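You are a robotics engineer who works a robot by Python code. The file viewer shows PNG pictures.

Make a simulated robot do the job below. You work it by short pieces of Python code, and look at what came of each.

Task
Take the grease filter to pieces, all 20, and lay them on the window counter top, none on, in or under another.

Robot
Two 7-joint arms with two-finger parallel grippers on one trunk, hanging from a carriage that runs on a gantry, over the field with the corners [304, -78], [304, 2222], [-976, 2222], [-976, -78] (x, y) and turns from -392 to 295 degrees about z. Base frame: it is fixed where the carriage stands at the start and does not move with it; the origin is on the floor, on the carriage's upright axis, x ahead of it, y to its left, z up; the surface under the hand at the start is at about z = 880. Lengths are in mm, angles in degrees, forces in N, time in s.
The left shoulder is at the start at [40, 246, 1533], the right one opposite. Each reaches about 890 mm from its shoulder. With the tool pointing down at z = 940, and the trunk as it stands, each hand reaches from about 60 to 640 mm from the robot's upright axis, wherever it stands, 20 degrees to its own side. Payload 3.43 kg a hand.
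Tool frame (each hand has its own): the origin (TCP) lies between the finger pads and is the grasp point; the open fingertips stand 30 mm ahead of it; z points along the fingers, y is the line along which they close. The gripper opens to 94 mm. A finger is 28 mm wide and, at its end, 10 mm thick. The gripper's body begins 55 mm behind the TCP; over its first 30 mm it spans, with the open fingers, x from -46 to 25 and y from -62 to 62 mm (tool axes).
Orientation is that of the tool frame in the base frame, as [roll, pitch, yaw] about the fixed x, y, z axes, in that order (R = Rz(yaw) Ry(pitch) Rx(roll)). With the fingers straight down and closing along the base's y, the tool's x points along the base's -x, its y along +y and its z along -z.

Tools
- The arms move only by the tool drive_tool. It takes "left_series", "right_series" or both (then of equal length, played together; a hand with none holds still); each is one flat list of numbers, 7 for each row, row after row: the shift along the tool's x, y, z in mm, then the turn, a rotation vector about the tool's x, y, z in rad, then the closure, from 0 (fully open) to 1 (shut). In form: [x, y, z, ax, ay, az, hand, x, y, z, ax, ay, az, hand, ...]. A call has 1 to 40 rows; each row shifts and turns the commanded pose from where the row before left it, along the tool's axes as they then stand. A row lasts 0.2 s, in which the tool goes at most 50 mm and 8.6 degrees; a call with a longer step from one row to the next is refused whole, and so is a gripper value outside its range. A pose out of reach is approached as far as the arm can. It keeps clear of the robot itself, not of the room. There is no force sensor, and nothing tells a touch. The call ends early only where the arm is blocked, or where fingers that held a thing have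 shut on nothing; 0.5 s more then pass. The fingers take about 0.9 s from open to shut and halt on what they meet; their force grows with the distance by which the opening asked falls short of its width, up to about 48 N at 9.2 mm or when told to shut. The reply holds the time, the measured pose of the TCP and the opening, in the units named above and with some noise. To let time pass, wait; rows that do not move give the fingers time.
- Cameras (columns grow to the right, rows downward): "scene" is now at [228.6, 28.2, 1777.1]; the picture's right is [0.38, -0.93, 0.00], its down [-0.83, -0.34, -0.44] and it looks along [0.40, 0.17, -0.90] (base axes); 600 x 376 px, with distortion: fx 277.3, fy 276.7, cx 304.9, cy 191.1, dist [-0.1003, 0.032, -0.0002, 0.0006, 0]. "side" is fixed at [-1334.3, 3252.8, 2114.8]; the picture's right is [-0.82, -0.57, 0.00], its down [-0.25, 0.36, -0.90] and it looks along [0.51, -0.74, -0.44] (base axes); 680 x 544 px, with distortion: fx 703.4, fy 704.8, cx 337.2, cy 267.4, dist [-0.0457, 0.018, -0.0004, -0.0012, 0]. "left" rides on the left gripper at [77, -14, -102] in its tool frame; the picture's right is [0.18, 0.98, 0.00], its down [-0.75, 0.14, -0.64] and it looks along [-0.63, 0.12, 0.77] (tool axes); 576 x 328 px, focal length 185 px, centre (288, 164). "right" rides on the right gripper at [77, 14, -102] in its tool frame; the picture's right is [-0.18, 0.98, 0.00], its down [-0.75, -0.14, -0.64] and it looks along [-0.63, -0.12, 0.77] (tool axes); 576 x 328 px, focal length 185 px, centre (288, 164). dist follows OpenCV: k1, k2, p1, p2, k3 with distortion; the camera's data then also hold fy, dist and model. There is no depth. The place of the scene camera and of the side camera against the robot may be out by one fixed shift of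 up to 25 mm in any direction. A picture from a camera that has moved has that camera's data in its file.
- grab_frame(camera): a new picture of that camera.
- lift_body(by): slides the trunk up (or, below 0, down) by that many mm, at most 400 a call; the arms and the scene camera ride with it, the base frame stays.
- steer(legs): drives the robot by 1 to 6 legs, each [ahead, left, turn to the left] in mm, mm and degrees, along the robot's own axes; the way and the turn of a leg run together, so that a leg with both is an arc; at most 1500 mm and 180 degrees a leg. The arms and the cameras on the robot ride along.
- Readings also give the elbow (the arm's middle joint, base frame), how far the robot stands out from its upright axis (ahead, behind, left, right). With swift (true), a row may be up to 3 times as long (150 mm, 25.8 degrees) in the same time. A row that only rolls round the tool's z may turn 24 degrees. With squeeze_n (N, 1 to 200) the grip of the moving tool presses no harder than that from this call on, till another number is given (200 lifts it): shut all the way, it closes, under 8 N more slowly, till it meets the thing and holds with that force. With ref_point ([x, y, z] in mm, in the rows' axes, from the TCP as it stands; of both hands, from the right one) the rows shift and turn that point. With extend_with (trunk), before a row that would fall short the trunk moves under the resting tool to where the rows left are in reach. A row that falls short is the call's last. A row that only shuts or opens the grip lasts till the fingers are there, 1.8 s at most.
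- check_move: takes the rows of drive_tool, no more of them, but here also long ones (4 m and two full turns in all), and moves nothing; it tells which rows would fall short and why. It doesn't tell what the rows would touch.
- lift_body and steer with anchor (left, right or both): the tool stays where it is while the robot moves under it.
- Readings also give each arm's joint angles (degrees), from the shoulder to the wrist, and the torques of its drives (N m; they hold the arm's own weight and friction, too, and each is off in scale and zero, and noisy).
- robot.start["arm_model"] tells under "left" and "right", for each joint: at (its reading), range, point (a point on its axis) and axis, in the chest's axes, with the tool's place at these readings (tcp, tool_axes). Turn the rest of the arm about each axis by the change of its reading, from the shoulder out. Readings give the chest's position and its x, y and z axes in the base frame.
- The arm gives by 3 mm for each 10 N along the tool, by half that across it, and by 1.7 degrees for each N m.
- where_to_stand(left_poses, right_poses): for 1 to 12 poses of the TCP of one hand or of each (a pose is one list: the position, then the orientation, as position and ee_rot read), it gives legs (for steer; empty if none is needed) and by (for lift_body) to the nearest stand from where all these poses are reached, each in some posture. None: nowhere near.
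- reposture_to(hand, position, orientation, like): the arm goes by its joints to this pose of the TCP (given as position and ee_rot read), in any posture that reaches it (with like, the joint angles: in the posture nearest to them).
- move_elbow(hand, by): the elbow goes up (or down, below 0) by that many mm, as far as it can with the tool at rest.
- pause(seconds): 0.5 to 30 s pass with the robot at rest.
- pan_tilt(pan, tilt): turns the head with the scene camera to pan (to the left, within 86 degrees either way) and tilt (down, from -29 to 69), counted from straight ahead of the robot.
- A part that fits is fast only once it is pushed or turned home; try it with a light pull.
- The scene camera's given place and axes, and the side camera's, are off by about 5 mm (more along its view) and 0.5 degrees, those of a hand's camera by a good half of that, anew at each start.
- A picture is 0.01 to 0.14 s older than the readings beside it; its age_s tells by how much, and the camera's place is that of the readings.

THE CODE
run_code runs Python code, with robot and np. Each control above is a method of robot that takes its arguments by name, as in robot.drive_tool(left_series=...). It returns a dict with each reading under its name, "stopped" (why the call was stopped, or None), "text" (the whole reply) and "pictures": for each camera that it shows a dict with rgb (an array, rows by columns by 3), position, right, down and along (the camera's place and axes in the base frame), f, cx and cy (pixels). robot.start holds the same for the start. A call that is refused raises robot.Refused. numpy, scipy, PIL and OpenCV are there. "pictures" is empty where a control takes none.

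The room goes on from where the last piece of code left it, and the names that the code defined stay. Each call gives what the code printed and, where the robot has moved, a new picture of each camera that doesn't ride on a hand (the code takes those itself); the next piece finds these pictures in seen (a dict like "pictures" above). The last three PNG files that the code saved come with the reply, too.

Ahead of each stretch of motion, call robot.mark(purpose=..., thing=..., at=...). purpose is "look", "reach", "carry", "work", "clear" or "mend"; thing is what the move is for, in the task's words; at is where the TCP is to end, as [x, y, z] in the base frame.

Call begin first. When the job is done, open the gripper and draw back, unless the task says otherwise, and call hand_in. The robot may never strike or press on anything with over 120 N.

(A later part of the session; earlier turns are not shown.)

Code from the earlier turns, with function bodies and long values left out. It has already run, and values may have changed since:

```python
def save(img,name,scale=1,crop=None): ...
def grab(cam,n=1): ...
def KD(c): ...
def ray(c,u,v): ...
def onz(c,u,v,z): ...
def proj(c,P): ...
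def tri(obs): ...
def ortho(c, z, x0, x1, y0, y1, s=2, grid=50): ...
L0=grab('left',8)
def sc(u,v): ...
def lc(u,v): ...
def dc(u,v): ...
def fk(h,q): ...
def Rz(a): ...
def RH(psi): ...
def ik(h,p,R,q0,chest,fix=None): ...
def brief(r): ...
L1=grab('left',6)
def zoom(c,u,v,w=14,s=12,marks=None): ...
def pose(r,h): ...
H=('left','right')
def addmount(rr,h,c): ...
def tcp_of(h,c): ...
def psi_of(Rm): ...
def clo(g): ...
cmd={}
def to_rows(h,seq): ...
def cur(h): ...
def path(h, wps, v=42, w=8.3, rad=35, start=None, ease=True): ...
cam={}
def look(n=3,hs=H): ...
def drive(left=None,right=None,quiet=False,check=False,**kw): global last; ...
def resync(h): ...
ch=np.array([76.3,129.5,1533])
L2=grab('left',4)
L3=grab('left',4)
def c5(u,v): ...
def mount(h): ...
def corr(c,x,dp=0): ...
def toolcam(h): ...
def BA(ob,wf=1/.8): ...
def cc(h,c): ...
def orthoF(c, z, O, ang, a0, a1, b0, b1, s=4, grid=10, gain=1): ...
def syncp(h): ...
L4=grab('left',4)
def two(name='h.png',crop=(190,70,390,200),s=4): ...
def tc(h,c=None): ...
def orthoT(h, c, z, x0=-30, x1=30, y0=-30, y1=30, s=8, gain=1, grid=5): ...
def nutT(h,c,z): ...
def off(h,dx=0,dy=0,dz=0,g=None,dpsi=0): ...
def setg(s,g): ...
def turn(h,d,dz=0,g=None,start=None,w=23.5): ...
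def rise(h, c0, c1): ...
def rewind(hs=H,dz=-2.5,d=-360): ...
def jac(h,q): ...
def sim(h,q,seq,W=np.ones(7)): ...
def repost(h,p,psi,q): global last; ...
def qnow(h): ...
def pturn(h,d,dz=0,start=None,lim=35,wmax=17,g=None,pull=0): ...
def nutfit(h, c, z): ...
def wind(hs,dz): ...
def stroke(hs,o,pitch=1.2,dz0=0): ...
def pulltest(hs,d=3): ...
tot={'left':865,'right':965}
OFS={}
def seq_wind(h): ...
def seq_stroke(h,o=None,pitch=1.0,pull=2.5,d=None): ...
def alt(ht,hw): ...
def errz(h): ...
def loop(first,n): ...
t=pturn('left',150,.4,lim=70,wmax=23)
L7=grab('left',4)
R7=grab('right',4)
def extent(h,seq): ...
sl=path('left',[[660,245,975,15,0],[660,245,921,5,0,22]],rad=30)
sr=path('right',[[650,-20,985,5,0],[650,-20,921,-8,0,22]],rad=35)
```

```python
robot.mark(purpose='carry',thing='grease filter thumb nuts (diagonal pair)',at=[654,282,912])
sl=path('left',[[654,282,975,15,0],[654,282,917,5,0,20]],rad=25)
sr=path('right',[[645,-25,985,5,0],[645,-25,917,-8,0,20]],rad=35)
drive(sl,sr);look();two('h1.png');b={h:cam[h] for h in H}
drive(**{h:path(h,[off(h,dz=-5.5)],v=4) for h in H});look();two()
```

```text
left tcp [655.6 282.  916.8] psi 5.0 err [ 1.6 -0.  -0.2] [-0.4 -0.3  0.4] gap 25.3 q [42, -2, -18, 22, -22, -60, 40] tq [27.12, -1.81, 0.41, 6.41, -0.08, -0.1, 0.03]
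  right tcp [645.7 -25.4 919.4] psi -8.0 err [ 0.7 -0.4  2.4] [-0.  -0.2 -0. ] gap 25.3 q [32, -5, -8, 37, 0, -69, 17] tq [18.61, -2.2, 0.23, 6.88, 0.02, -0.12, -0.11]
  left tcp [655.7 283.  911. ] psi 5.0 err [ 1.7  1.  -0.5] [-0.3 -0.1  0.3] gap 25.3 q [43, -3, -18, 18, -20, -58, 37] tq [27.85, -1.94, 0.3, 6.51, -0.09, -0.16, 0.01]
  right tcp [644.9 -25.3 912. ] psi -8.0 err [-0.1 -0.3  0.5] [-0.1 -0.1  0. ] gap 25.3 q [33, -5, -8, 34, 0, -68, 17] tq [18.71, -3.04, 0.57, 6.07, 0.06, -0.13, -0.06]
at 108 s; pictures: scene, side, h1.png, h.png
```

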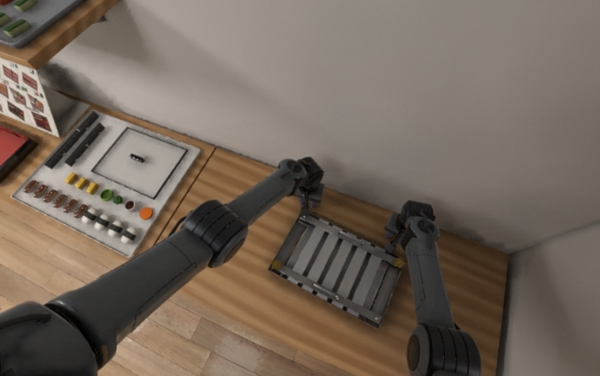

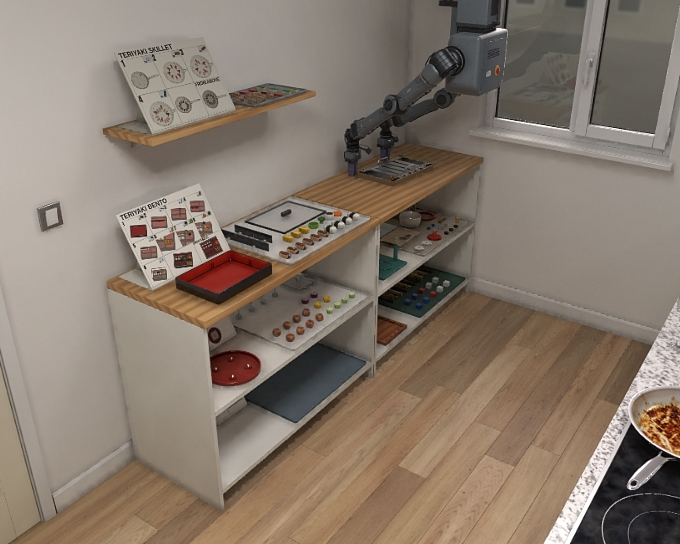

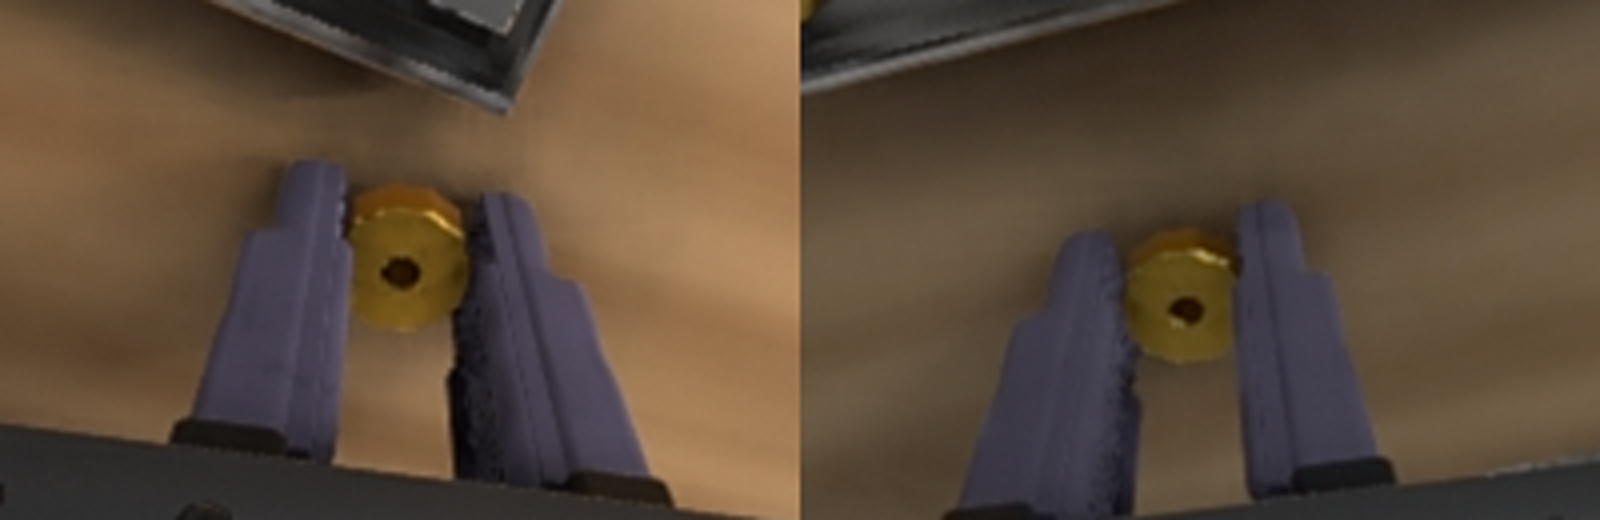

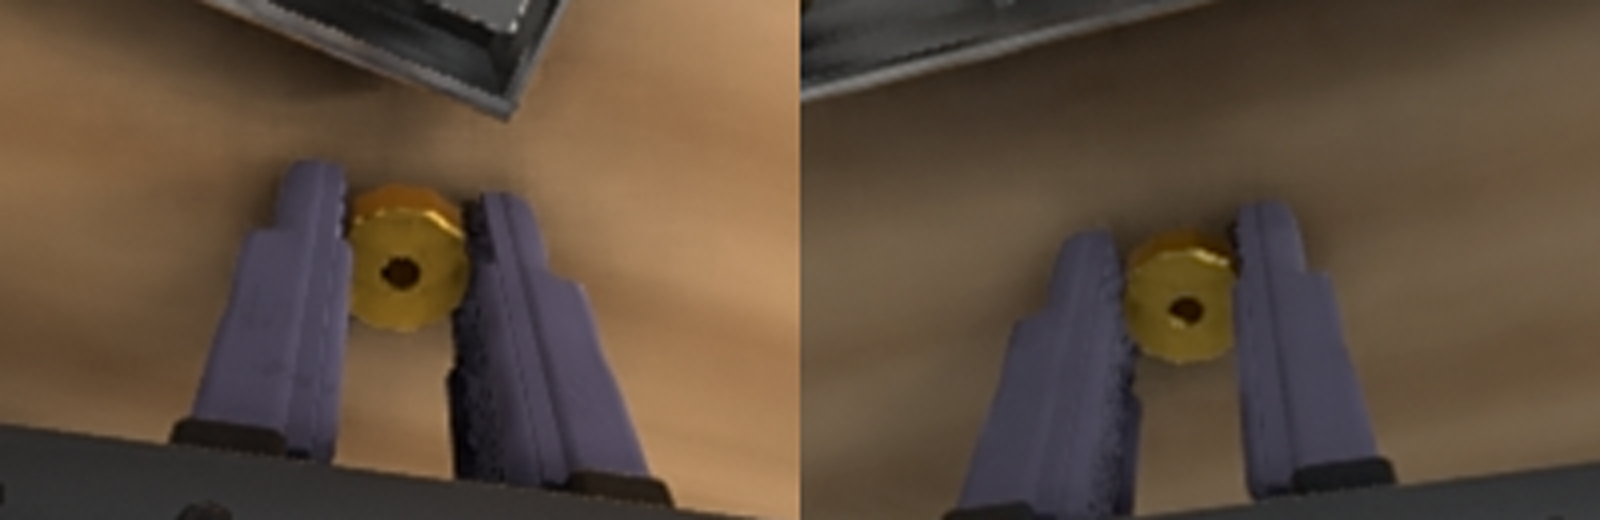

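```python
b={h:cam[h] for h in H}
drive(**{h:[off(h,dz=-3)]*2 for h in H});look();two()
for h in H: print(rise(h,b[h],cam[h]))
```

```text
left tcp [655.7 281.9 909.6] psi 5.0 err [ 1.7 -0.1  1.1] [ 0.  -0.3  0. ] gap 25.3 q [44, -3, -18, 17, -19, -58, 36] tq [25.22, -1.96, 0.29, 5.59, 0.1, 0.2, -0.04]
  right tcp [647.6 -24.5 911.1] psi -8.0 err [2.6 0.5 2.6] [-0.1 -0.1  0.1] gap 25.3 q [34, -6, -8, 32, 0, -67, 17] tq [17.32, -2.07, -0.12, 6.04, 0.07, 0.15, -0.07]
(array([-2.11, -0.62]), 27, np.float64(0.37))
(array([-1.75, -0.76]), 54, np.float64(2.2))
at 109 s; pictures: scene, side, h.png
```

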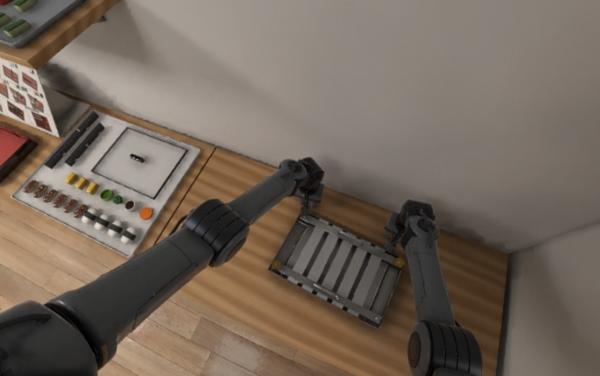

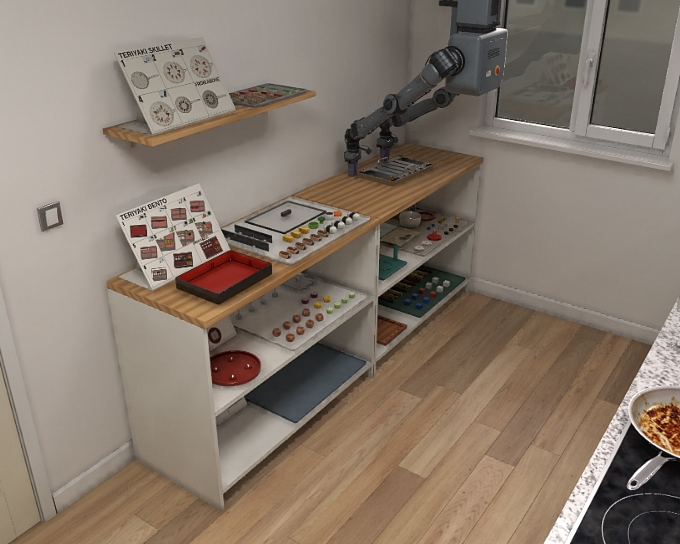

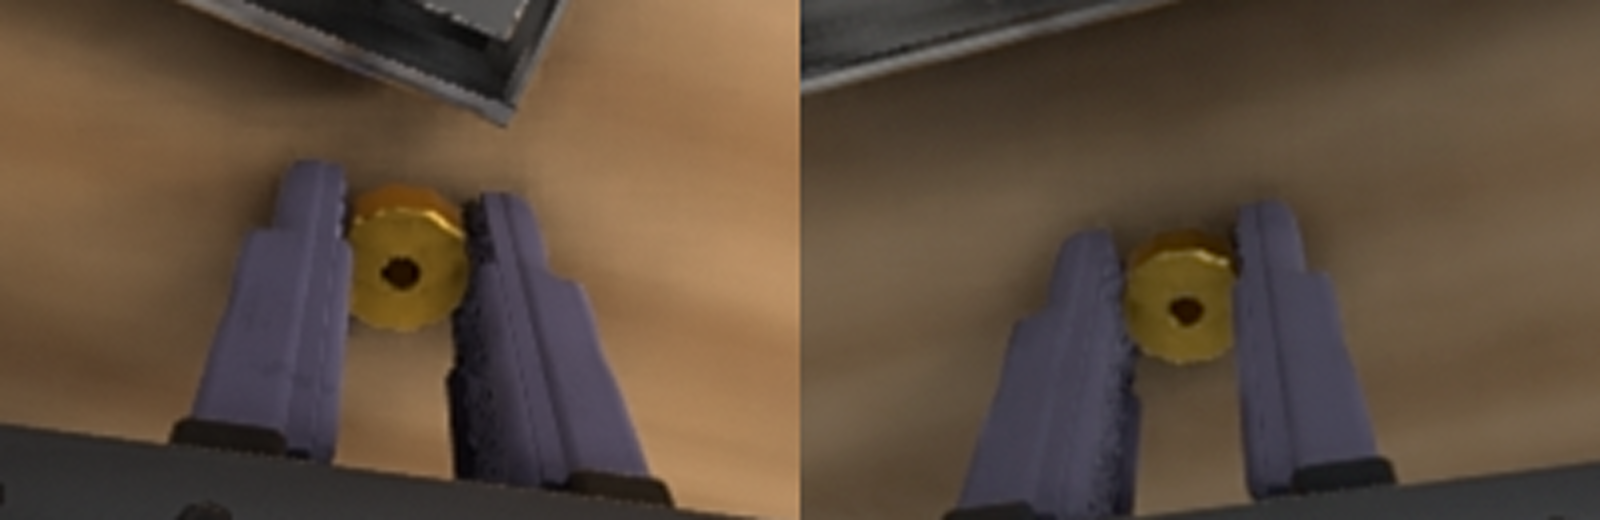

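```python
robot.mark(purpose='clear',thing='grease filter thumb nuts (first pair)',at=[654,282,975])
drive(**{h:[off(h,g=44)] for h in H},quiet=True)
robot.mark(purpose='reach',thing='grease filter thumb nuts (second pair)',at=[413,288.5,947])
sl=path('left',[[654,282,980,0,46,25],[413,288.5,980,-150,48],[413,288.5,966,-152,48,14]],rad=25)
sr=path('right',[[645,-25,980,-20,46,25],[563,-55.5,980,-168,48],[563,-55.5,966,-170,48,14]],rad=25)
print(extent('left',sl),extent('right',sr));t=drive(sl,sr,check=True);print(t);assert 'every' in t
drive(sl+sl[-1:],sr);look();two()
for h in H:
    z=tcp_of(h,cam[h])[0][2]-925;OFS[h]=nutfit(h,cam[h],z);print(h,OFS[h].round(1))
save(np.hstack([orthoT(h,cam[h],41,gain=1.3,s=8) for h in H]),'z.png')
```

```text
(np.float64(704.0), np.float64(206.0), np.float64(395.0)) (np.float64(710.0), np.float64(-128.0), np.float64(73.0))
every row is in reach
  left tcp [413.7 289.2 964.7] psi -152.0 err [ 0.7  0.7 -1.3] [-0.1 -0.3  0.1] gap 47.0 q [37, 36, -77, 95, -69, -42, -15] tq [17.25, 1.77, 6.7, 4.44, -0.02, -0.07, -0.01]
  right tcp [562.8 -54.6 966.8] psi -170.0 err [-0.2  0.9  0.8] [-0.1 -0.3 -0.1] gap 47.4 q [14, -8, -9, 71, 51, -83, 130] tq [12.9, -2.69, -1.3, 6.98, 0.05, -0.15, -0.14]
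left [ -1.7   0.6 -15.   13. ]
right [-2.4 -0.2 -1.5 12.6]
at 116 s; pictures: scene, side, h.png, z.png
```

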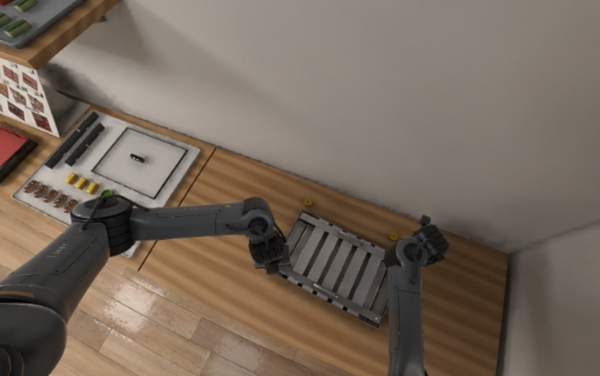

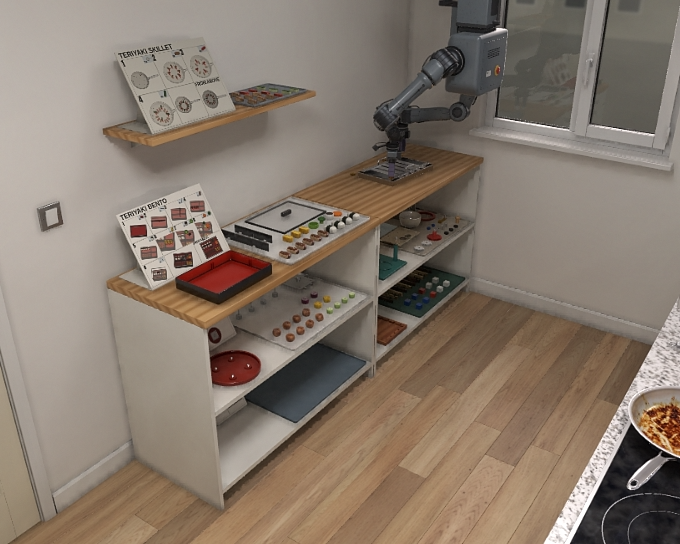

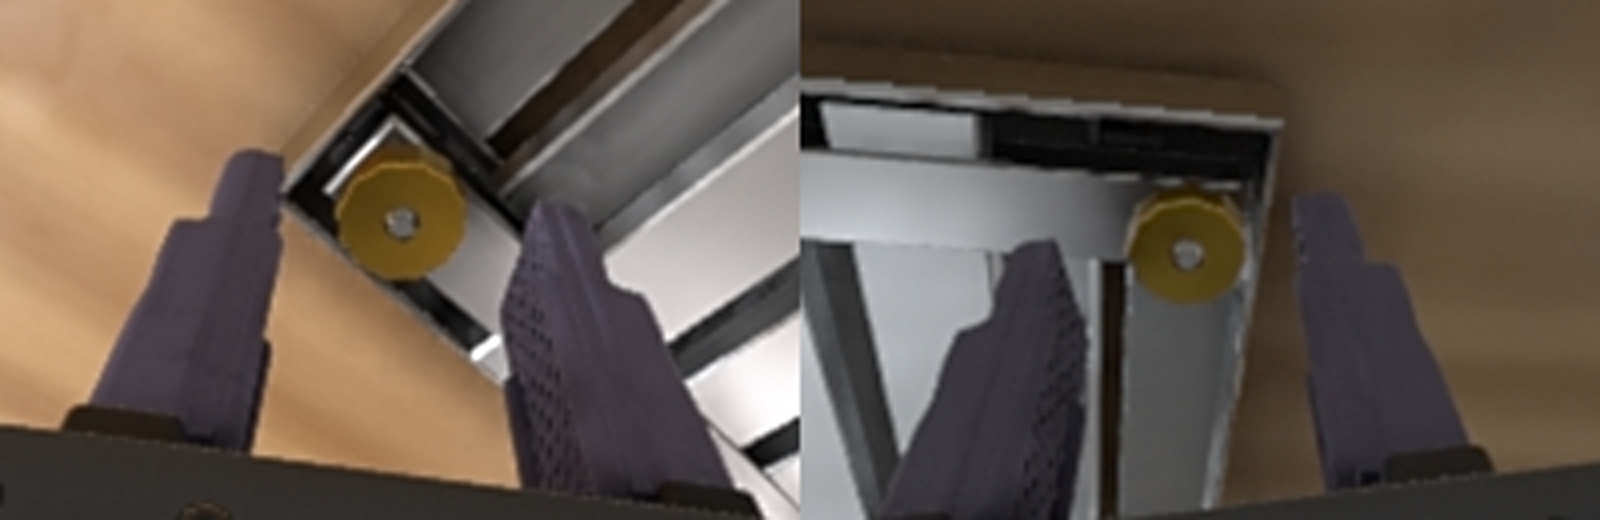

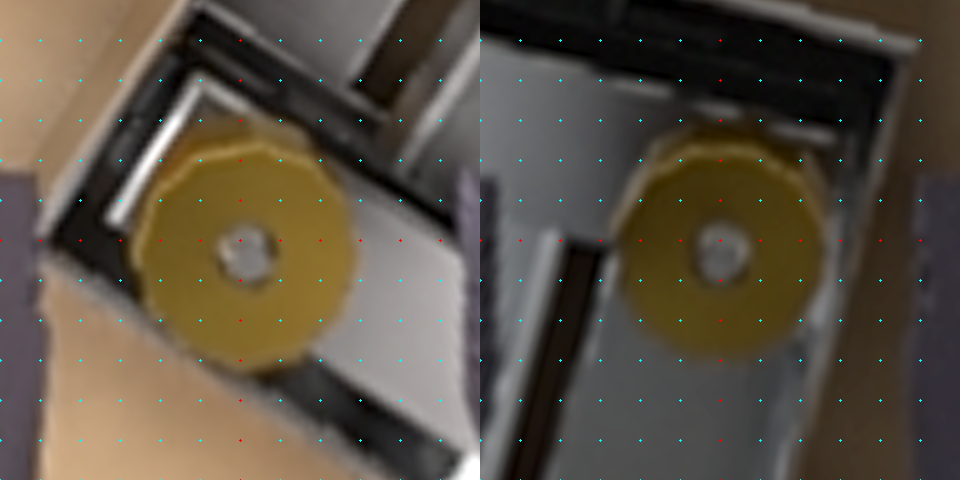

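```python
a=off('left',-1.7,.6,0,46,dpsi=-105);a[2]=947
b=off('right',-2,0,0,46,dpsi=0);b[2]=946.8
sl=path('left',[a]);sr=path('right',[b],v=8)
ql=sim('left',qnow('left'),sl+turn('left',360,start=a));qr=sim('right',qnow('right'),sr+turn('right',360,start=b))
print(ql[len(sl)-1::4].round(),qr[len(sr)-1::4].round(),fk('right',qr[-1])[2][3]+ch)
t=drive(sl+turn('left',360,start=a),sr+turn('right',360,start=b),check=True);print(t)
drive(sl+sl[-1:],sr);look()
for h in H: OFS[h]=nutfit(h,cam[h],21.5);print(h,OFS[h].round(1))
save(np.hstack([orthoT(h,cam[h],21.5,gain=1.3,s=8) for h in H]),'z.png');two()
```

```text
[[  52.   34. -100.   94.  -58.  -33. -114.]
 [  40.   35.  -83.   93.  -65.  -40.  -42.]
 [  26.   32.  -62.   91.  -72.  -50.   38.]
 [  12.   25.  -40.   90.  -77.  -62.  116.]
 [  -3.   10.  -14.   92.  -70.  -80.  176.]] [[ 14. -10.  -6.  67.  48. -79. 131.]
 [ 11.  -3.  -8.  73.  11. -84.  89.]
 [ 13.   3.  -7.  71. -33. -82.  41.]
 [ 24.  13. -23.  62. -65. -67.  -8.]
 [ 36.  21. -51.  60. -69. -46. -77.]] [ 329.23001998 -218.93481885 1288.13935289]
every row is in reach
  left tcp [411.2 288.7 945.9] psi -257.0 err [-0.6  1.5 -1.1] [-0.1 -0.1  0.2] gap 47.0 q [52, 34, -100, 94, -58, -33, -114] tq [20.25, 0.59, 6.82, 3.3, -0.05, 0.0, 0.0]
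  right tcp [561.5 -55.2 947.5] psi -170.0 err [0.5 0.7 0.7] [-0.1 -0.5 -0. ] gap 47.4 q [14, -10, -6, 68, 48, -79, 130] tq [13.84, -3.21, -1.11, 6.57, 0.07, 0.02, -0.07]
left [ -1.5   0.3 -14.9  14.1]
right [-0.5 -0.2  0.7 12.6]
at 119 s; pictures: scene, side, z.png, h.png
```

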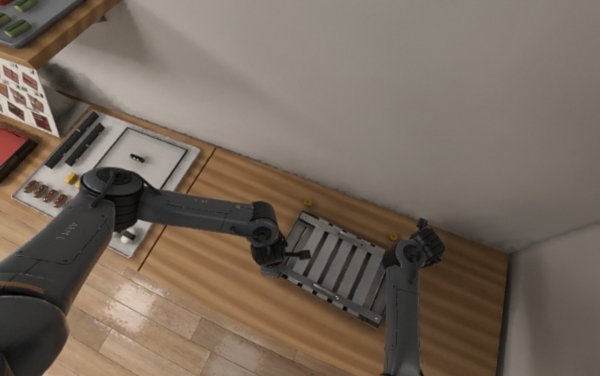

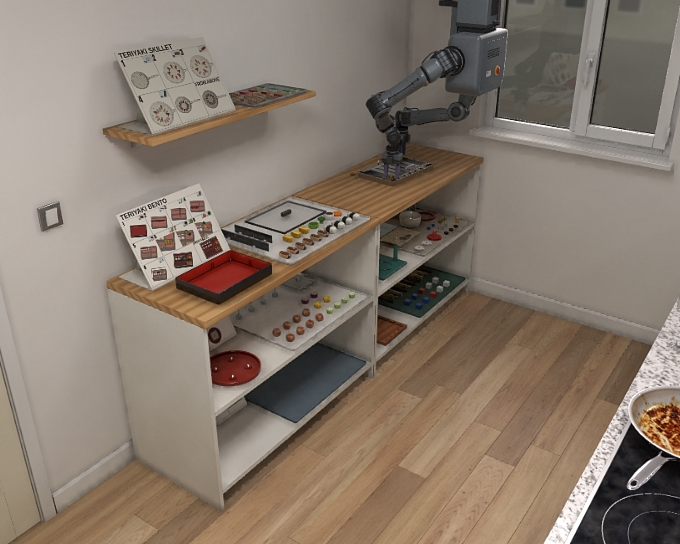

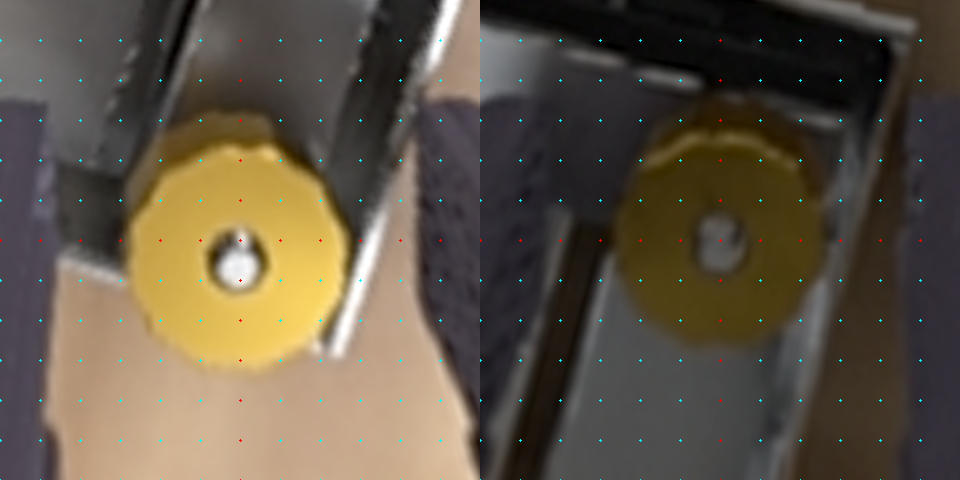

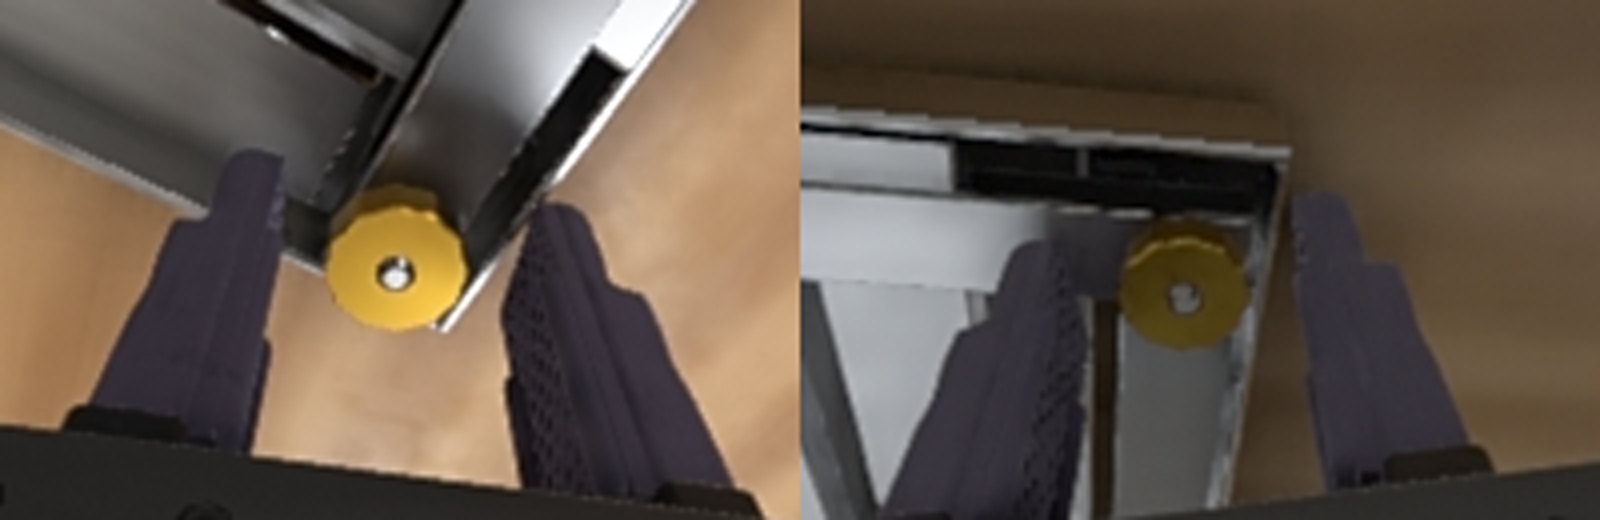

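```python
STK={'left':360,'right':360};PULL={'left':0,'right':0};tot={'left':0,'right':0}
robot.mark(purpose='work',thing='grease filter thumb nuts (second pair)',at=[411,288,949])
def seq_stroke(h,o=None,pitch=1.0,pull=0,d=None,dz0=0,lim=90):
    d=STK[h] if d is None else d;pre=[];a0=cur(h)
    if o is not None:
        if np.abs(o[:2]).max()>6: raise RuntimeError('nut off')
        a=off(h,o[0]*.7,o[1]*.7,dz0,36);a0=setg(a,0);pre=[a,a0]
    t=pturn(h,d,pitch*d/360,start=a0,lim=lim,wmax=23,pull=pull)
    PULL[h]=pull;tot[h]+=d
    return pre+t+t[-1:]
drive(seq_stroke('left',np.array([-1.5,-.2]),dz0=.8),seq_stroke('right',np.array([-.3,0])));look();two()
```

```text
left tcp [413.8 288.6 946.7] psi 103.0 err [ 2.1  0.4 -2.1] [ 0.1 -0.4  0.2] gap 25.3 q [-11, 5, -12, 97, -34, -85, 149] tq [5.39, 0.17, 0.18, 6.26, 0.09, -0.54, 0.0]
  right tcp [562.7 -55.7 948.6] psi 190.0 err [1.9 0.2 0.8] [ 0.1 -0.1  0.1] gap 25.0 q [38, 22, -55, 61, -69, -43, -85] tq [16.14, 3.41, 5.23, 3.41, -0.42, -0.19, -0.08]
at 128 s; pictures: scene, side, h.png
```

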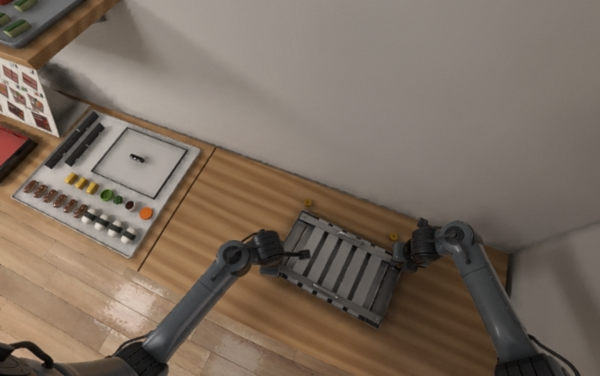

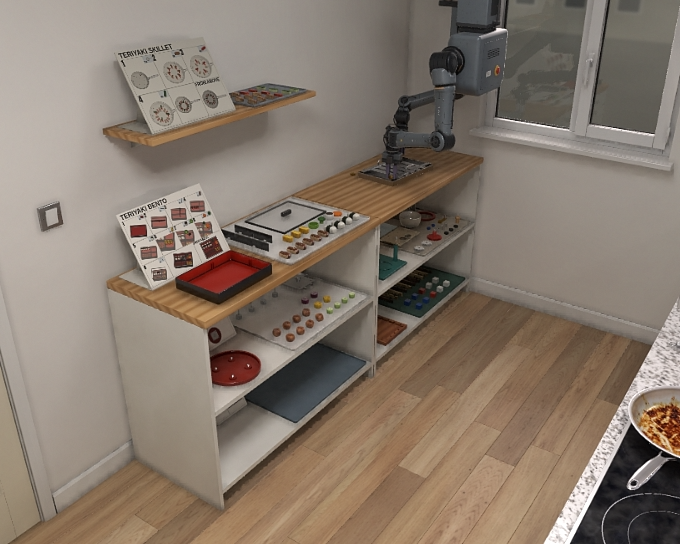

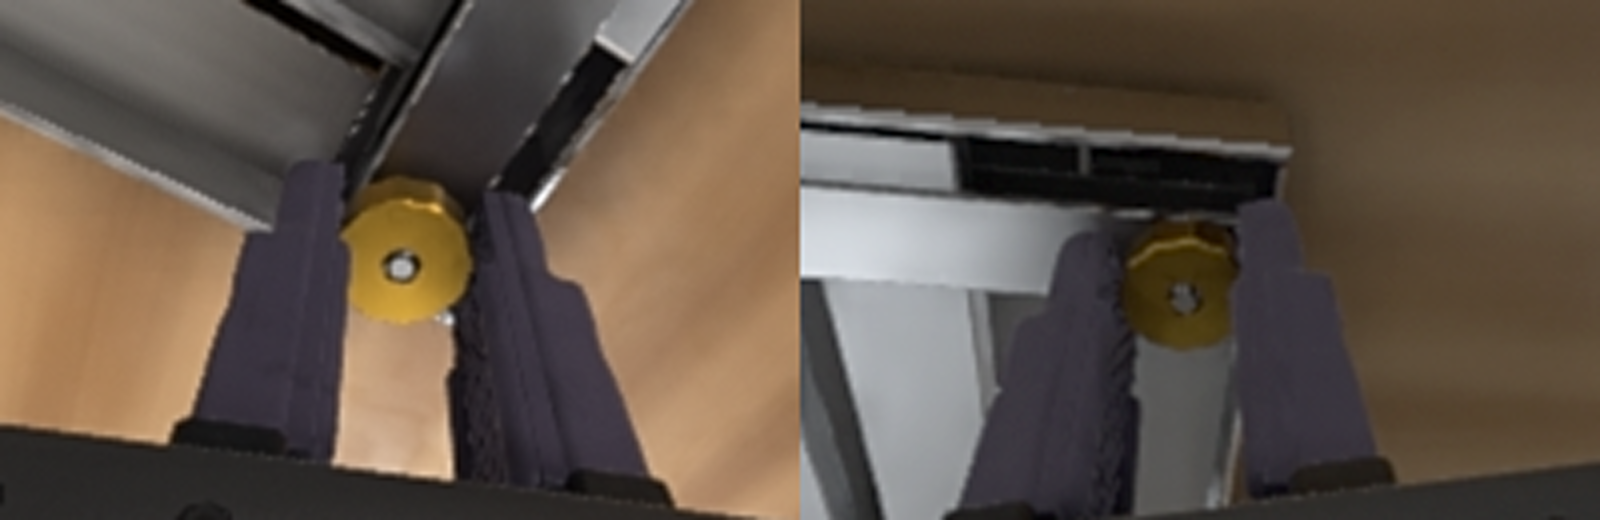

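```python
def seq_wind(h):
    s=[off(h,g=52)]+pturn(h,-STK[h],-PULL[h],lim=150,wmax=23.5,g=52);PULL[h]=0
    s[-1]=setg(s[-1],44);return s+s[-1:]
def cycle(hs,pull=0):
    drive(**{h:seq_wind(h) for h in hs},quiet=True);look()
    o={h:nutfit(h,cam[h],20 if h=='left' else 21.5) for h in hs};print({h:o[h].round(1) for h in hs})
    im=[orthoT(h,cam[h],20,gain=1.3,s=6) for h in H]
    drive(**{h:seq_stroke(h,o[h],pull=pull,lim=110) for h in hs});look()
    return np.hstack(im+[orthoT(h,cam[h],20,gain=1.3,s=6) for h in H])
i1=cycle(H);i2=cycle(H);save(np.vstack([i1,i2]),'z.png');print(tot)
```

```text
{'left': array([  0.5,  -0.3, -12.3,  13.8]), 'right': array([-0.1,  0.1, -3. , 12.9])}
  left tcp [413.8 289.7 947.7] psi 103.0 err [ 1.8  1.8 -2.1] [ 0.  -0.3  0.2] gap 24.9 q [-12, 5, -12, 98, -26, -85, 142] tq [3.89, -1.33, 0.35, 5.79, -0.14, -0.6, -0.02]
  right tcp [562.6 -55.4 949.5] psi 190.0 err [1.8 0.6 0.7] [-0.2  0.  -0. ] gap 25.2 q [38, 22, -55, 61, -69, -44, -85] tq [17.87, 2.86, 6.5, 4.36, 0.62, -0.13, -0.08]
{'left': array([ -1.6,   0.4, -10.5,  13.6]), 'right': array([ -0.4,  -0.7, -14.7,  13. ])}
  left tcp [413.7 289.5 947.2] psi 103.0 err [ 2.2  0.5 -3.6] [-0.1 -0.4  0.3] gap 24.9 q [-12, 5, -12, 98, -23, -85, 139] tq [5.11, 1.24, 1.61, 6.26, 0.29, -0.71, 0.03]
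  right tcp [561.3 -55.1 950.1] psi 190.0 err [0.9 0.4 0.3] [0.  0.  0.1] gap 25.3 q [39, 22, -56, 61, -69, -43, -85] tq [16.48, 3.69, 5.55, 3.11, -0.32, -0.43, -0.07]
{'left': 1080, 'right': 1080}
at 153 s; pictures: scene, side, z.png
```

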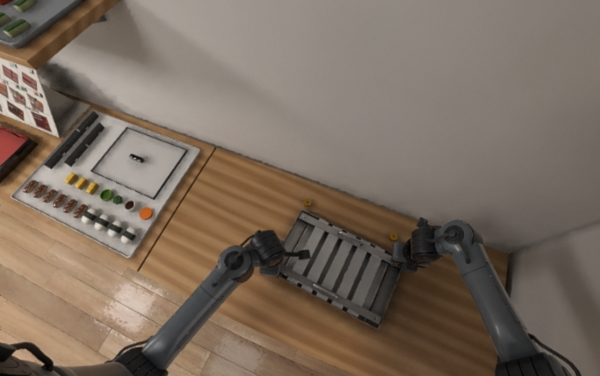

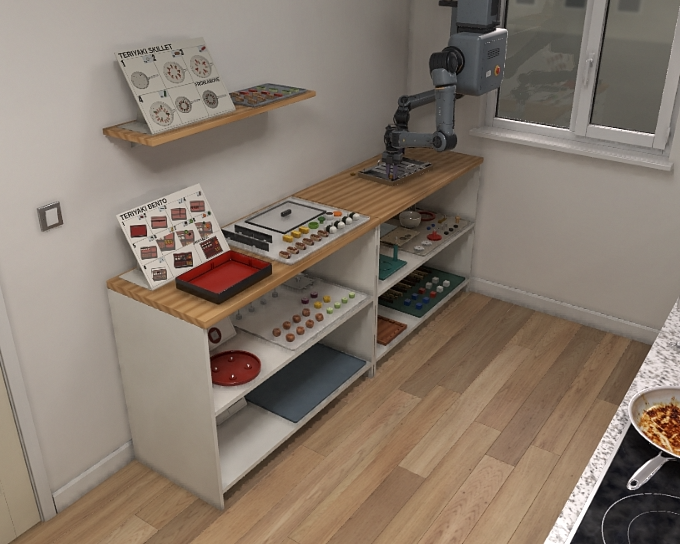

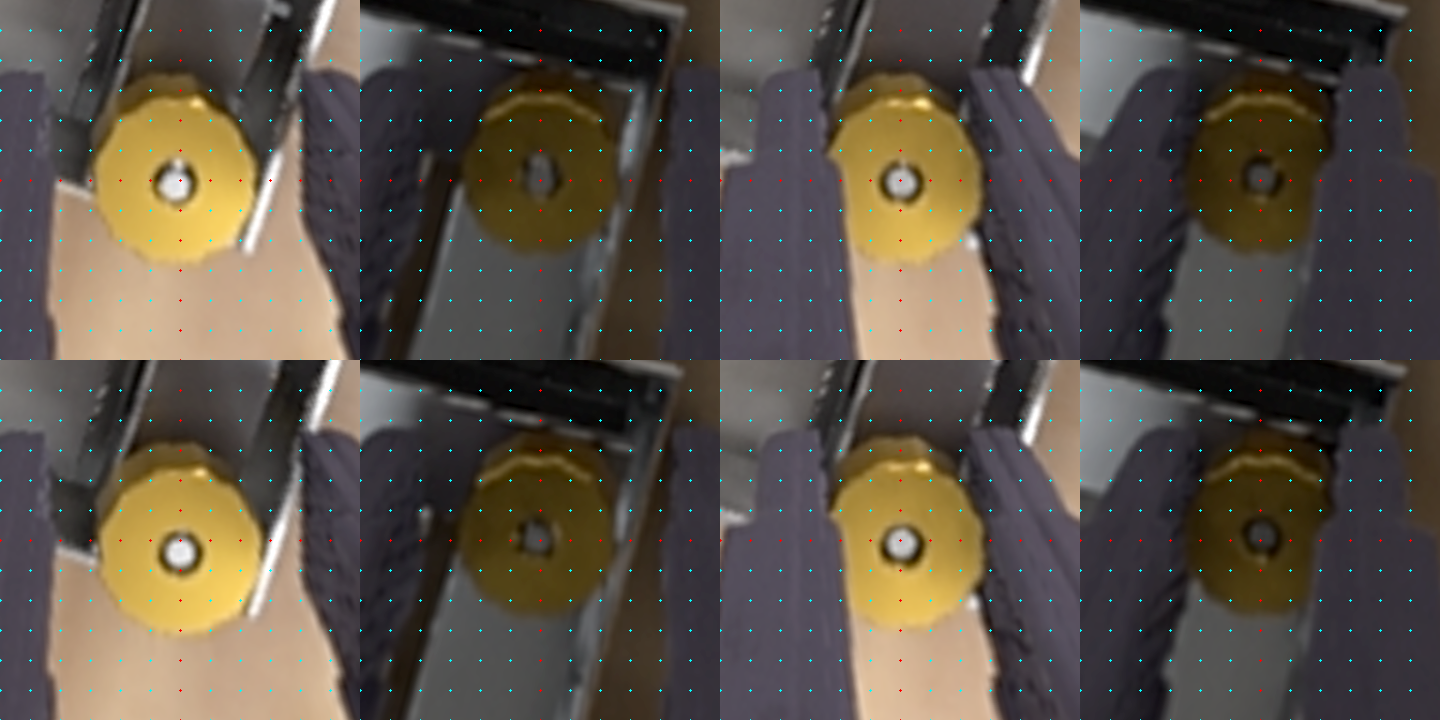

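```python
b={h:cam[h] for h in H}
i1=cycle(H,pull=2.5);save(i1,'z.png');print(tot)
for h in H: print(rise(h,b[h],cam[h]))
```

```text
{'left': array([ -0.8,  -0.3, -11.1,  13.6]), 'right': array([ 0.3, -0.3, -0.3, 12.7])}
  left tcp [412.  291.1 947.7] psi 103.0 err [ 0.5  1.5 -6.6] [ 0.2 -0.4  0.1] gap 25.1 q [-12, 5, -13, 99, -20, -85, 136] tq [8.55, -1.64, -0.49, 8.75, -0.12, -0.44, -0.01]
  right tcp [559.9 -54.3 951.7] psi 190.0 err [-0.7  1.  -1.6] [0.  0.2 0.3] gap 25.4 q [39, 23, -56, 61, -70, -43, -84] tq [20.66, 3.4, 7.34, 4.51, 0.32, -0.48, 0.05]
{'left': 1440, 'right': 1440}
(array([-0.24,  0.91]), 23, np.float64(1.07))
(array([1.46, 0.57]), 38, np.float64(0.16))
at 166 s; pictures: scene, side, z.png
```

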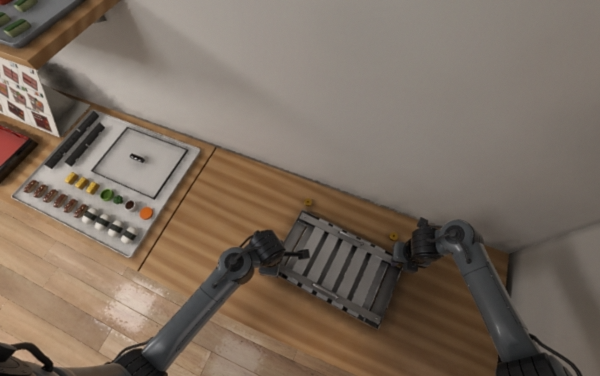

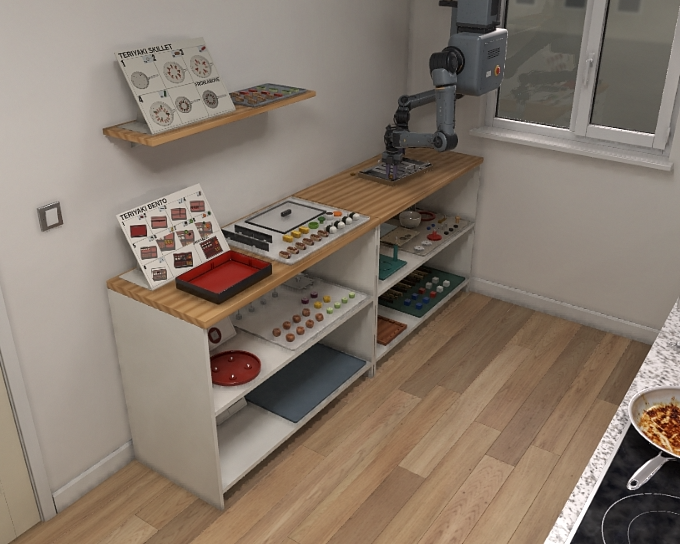

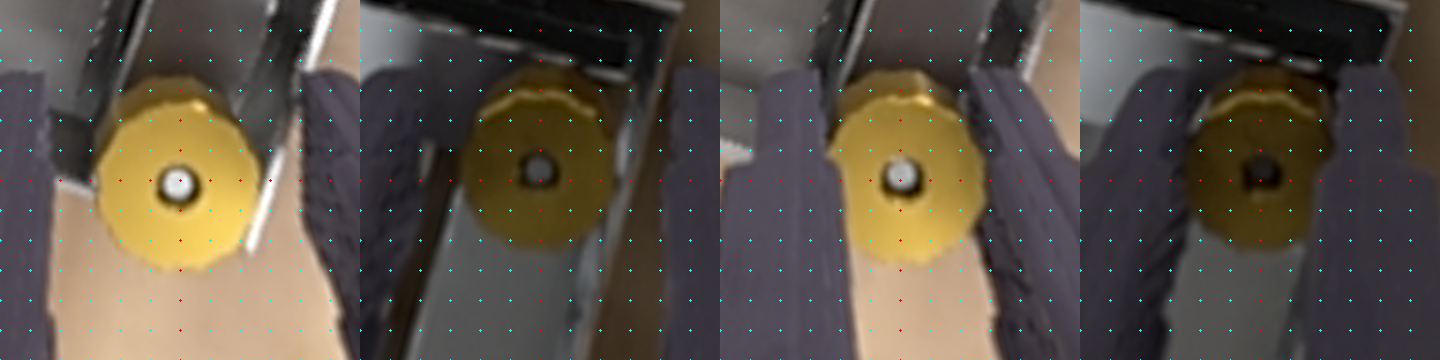

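```python
b={h:cam[h] for h in H}
drive(**{h:seq_wind(h) for h in H});look()
o={h:nutfit(h,cam[h],20 if h=='left' else 22) for h in H};print({h:o[h].round(1) for h in H})
ez={h:errz(h) for h in H};cmd['left']['p'][2]+=ez['left']*.8
im=[orthoT(h,cam[h],20,gain=1.3,s=6) for h in H]
drive(**{h:seq_stroke(h,o[h],pull=2.5,lim=110,dz0=0 if h=='left' else -1) for h in H});look()
save(np.hstack(im+[orthoT(h,cam[h],20,gain=1.3,s=6) for h in H]),'z.png')
for h in H: print(rise(h,b[h],cam[h]))
```

```text
left tcp [412.7 290.  946.7] psi -257.0 err [ 1.2  0.4 -5.1] [ 0.1 -0.2 -0.1] gap 44.1 q [39, 35, -82, 93, -65, -41, -122] tq [17.69, 1.61, 6.62, 4.07, 0.09, -0.06, 0.01]
  right tcp [560.5 -55.2 951.2] psi -170.0 err [-0.1  0.   0.4] [-0.1 -0.2 -0.2] gap 44.1 q [13, -8, -8, 70, 44, -81, 136] tq [13.64, -3.35, -1.45, 7.45, -0.02, -0.09, -0.14]
{'left': array([-1.8,  0.3, -0.2, 13.4]), 'right': array([-1.6, -0.5, -0.8, 12.8])}
  left tcp [412.7 290.6 948.7] psi 103.0 err [ 1.6 -0.1 -2.5] [ 0.1 -0.3 -0. ] gap 25.2 q [-13, 4, -14, 99, -12, -86, 130] tq [7.88, -1.45, -0.55, 7.63, -0.12, -0.02, -0.07]
  right tcp [560.  -54.2 953.3] psi 190.0 err [ 0.5  1.  -0. ] [ 0.  -0.3  0.2] gap 25.1 q [39, 23, -56, 63, -70, -43, -84] tq [17.85, 2.26, 5.84, 4.14, 0.11, -0.18, -0.12]
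(array([ 1.71, -0.05]), 20, np.float64(0.49))
(array([ 1.99, -0.17]), 43, np.float64(0.24))
at 178 s; pictures: scene, side, z.png
```

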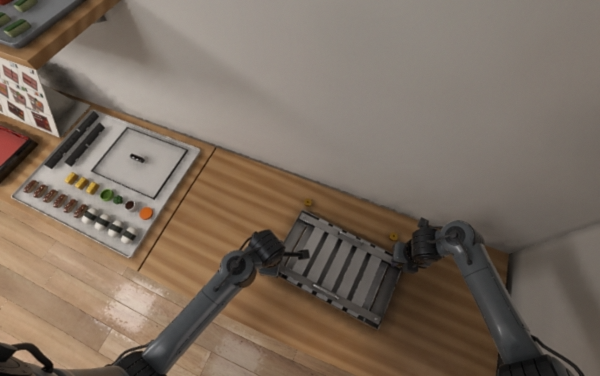

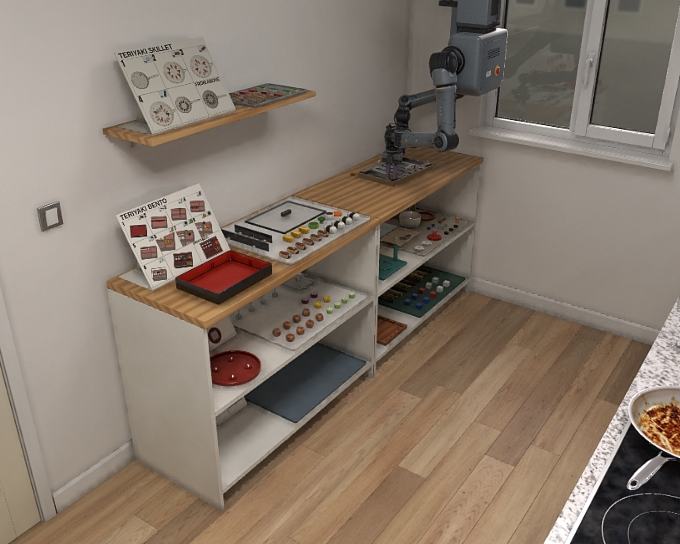

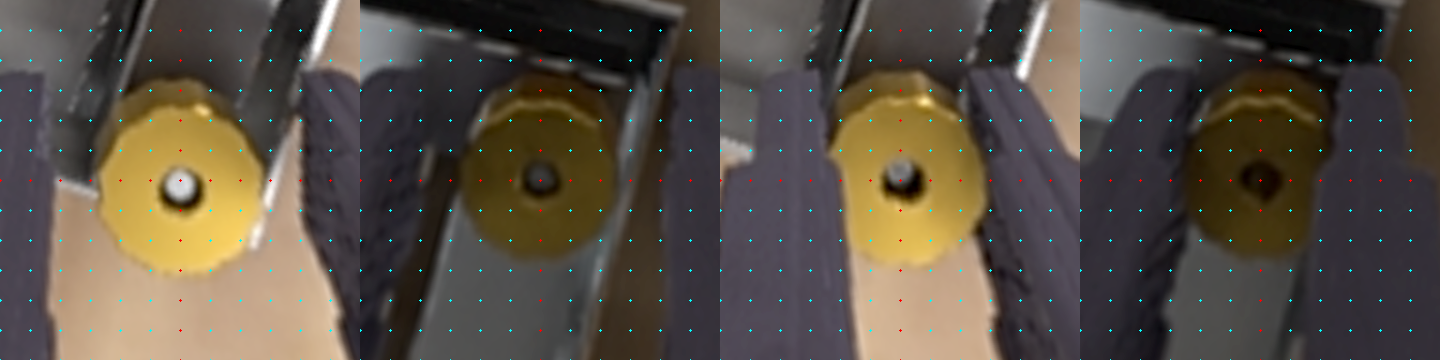

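```python
robot.mark(purpose='carry',thing='grease filter thumb nuts (second pair)',at=[325,300,911])
b={h:cam[h] for h in H}
drive(**{h:path(h,[off(h,dz=3.5)],v=3) for h in H});look()
for h in H: print(rise(h,b[h],cam[h]))
save(np.hstack([orthoT(h,cam[h],20,gain=1.3,s=6) for h in H]),'z.png')
```

```text
left tcp [411.3 290.8 952.5] psi 103.0 err [ 0.2 -0.  -2.3] [ 0.1 -0.2 -0.2] gap 25.2 q [-13, 4, -14, 100, -12, -86, 129] tq [7.14, -1.78, -0.18, 7.84, -0.02, -0.1, -0.08]
  right tcp [560.1 -55.  956.9] psi 190.0 err [0.7 0.1 0.1] [ 0.1 -0.3  0.2] gap 25.1 q [39, 23, -56, 63, -70, -43, -83] tq [18.38, 1.33, 5.75, 3.55, 0.18, -0.01, -0.11]
(array([ 4.16, -0.21]), 21, np.float64(0.22))
(array([ 3.71, -0.2 ]), 36, np.float64(0.31))
at 179 s; pictures: scene, side, z.png
```

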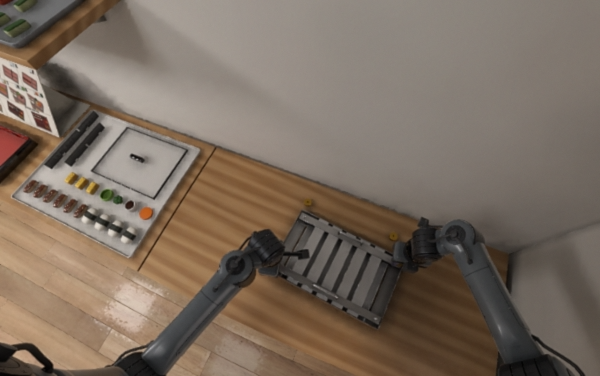

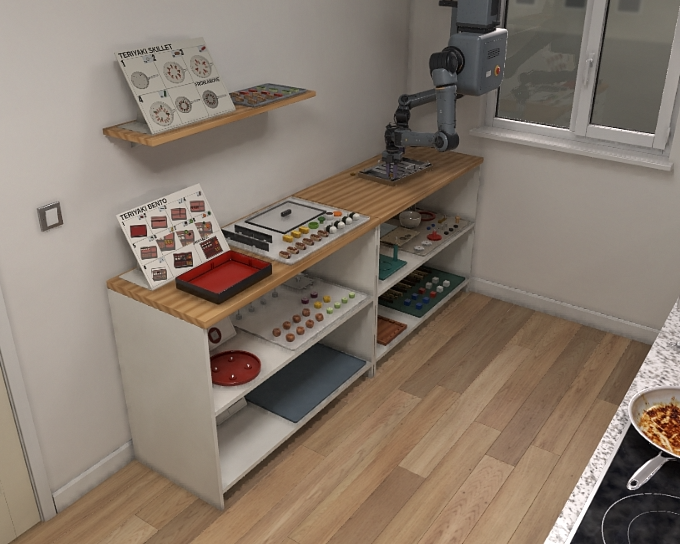

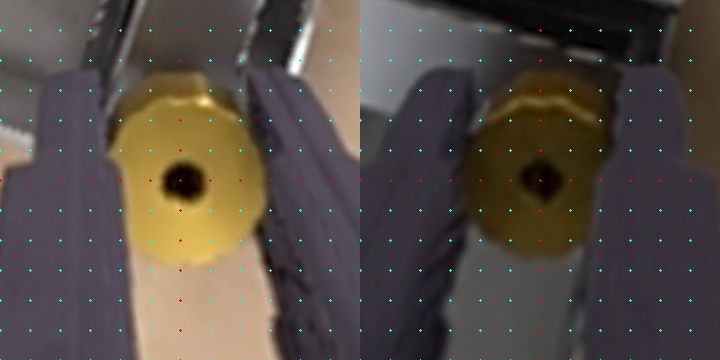

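```python
cmd['left']['p']+=np.array([.8,0,-2.0])
pl,pr=cur('left'),cur('right')
sl=path('left',[[*pl[:2],982,pl[3],0,14],[330,305,975,88,0],[330,305,918,84.4,0,24],[330,305,910.5,84.4,0,6]],rad=14)
sr=path('right',[[*pr[:2],985,pr[3],0,14],[642,35,978,100,0],[642,35,918,84.4,0,24],[642,35,912.5,84.4,0,6]],rad=14)
print(extent('right',sr));t=drive(sl,sr,check=True);print(t);assert 'every' in t
drive(sl,sr);look();two('h1.png')
robot.mark(purpose='clear',thing='grease filter thumb nuts (second pair)',at=[330,305,1000])
drive(**{h:[off(h,g=42)]+path(h,[off(h,dz=100,g=42)],start=off(h,g=42),v=35) for h in H})
look(6);L8,R8=cam['left'],cam['right']
save(np.vstack([L8['rgb'],R8['rgb']]),'l.png',2)
S7=grab('scene',6);save(ortho(S7,908,200,780,-250,500,1.6),'o.png')
```

```text
(np.float64(708.0), np.float64(-124.0), np.float64(90.0))
every row is in reach
  left tcp [330.  306.3 911. ] psi 84.4 err [0.  1.3 0.5] [-0.1 -0.1  0.4] gap 25.2 q [-22, 13, -17, 102, -22, -76, 127] tq [2.86, 0.05, 0.56, 7.32, -0.04, -0.12, -0.04]
  right tcp [643.   35.4 913.4] psi 84.4 err [1.  0.4 0.9] [-0.1 -0.1 -0.1] gap 25.1 q [46, -7, -27, 12, -25, -54, -40] tq [21.07, -3.53, 0.96, 5.54, 0.19, -0.09, -0.09]
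  left tcp [ 331.5  306.  1010.3] psi 84.4 err [ 1.5  1.  -0.2] [-0.2 -0.1 -0.1] gap 42.0 q [-28, 3, -7, 120, -28, -92, 119] tq [1.7, -0.68, -1.01, 7.05, 0.04, -0.08, 0.05]
  right tcp [ 643.7   35.5 1012.5] psi 84.4 err [1.7 0.5 0. ] [-0.1 -0.2 -0. ] gap 42.1 q [37, -1, -18, 48, -55, -78, -15] tq [20.36, -3.27, 1.72, 6.25, 0.2, -0.12, -0.16]
at 186 s; pictures: scene, side, h1.png, l.png, o.png
```

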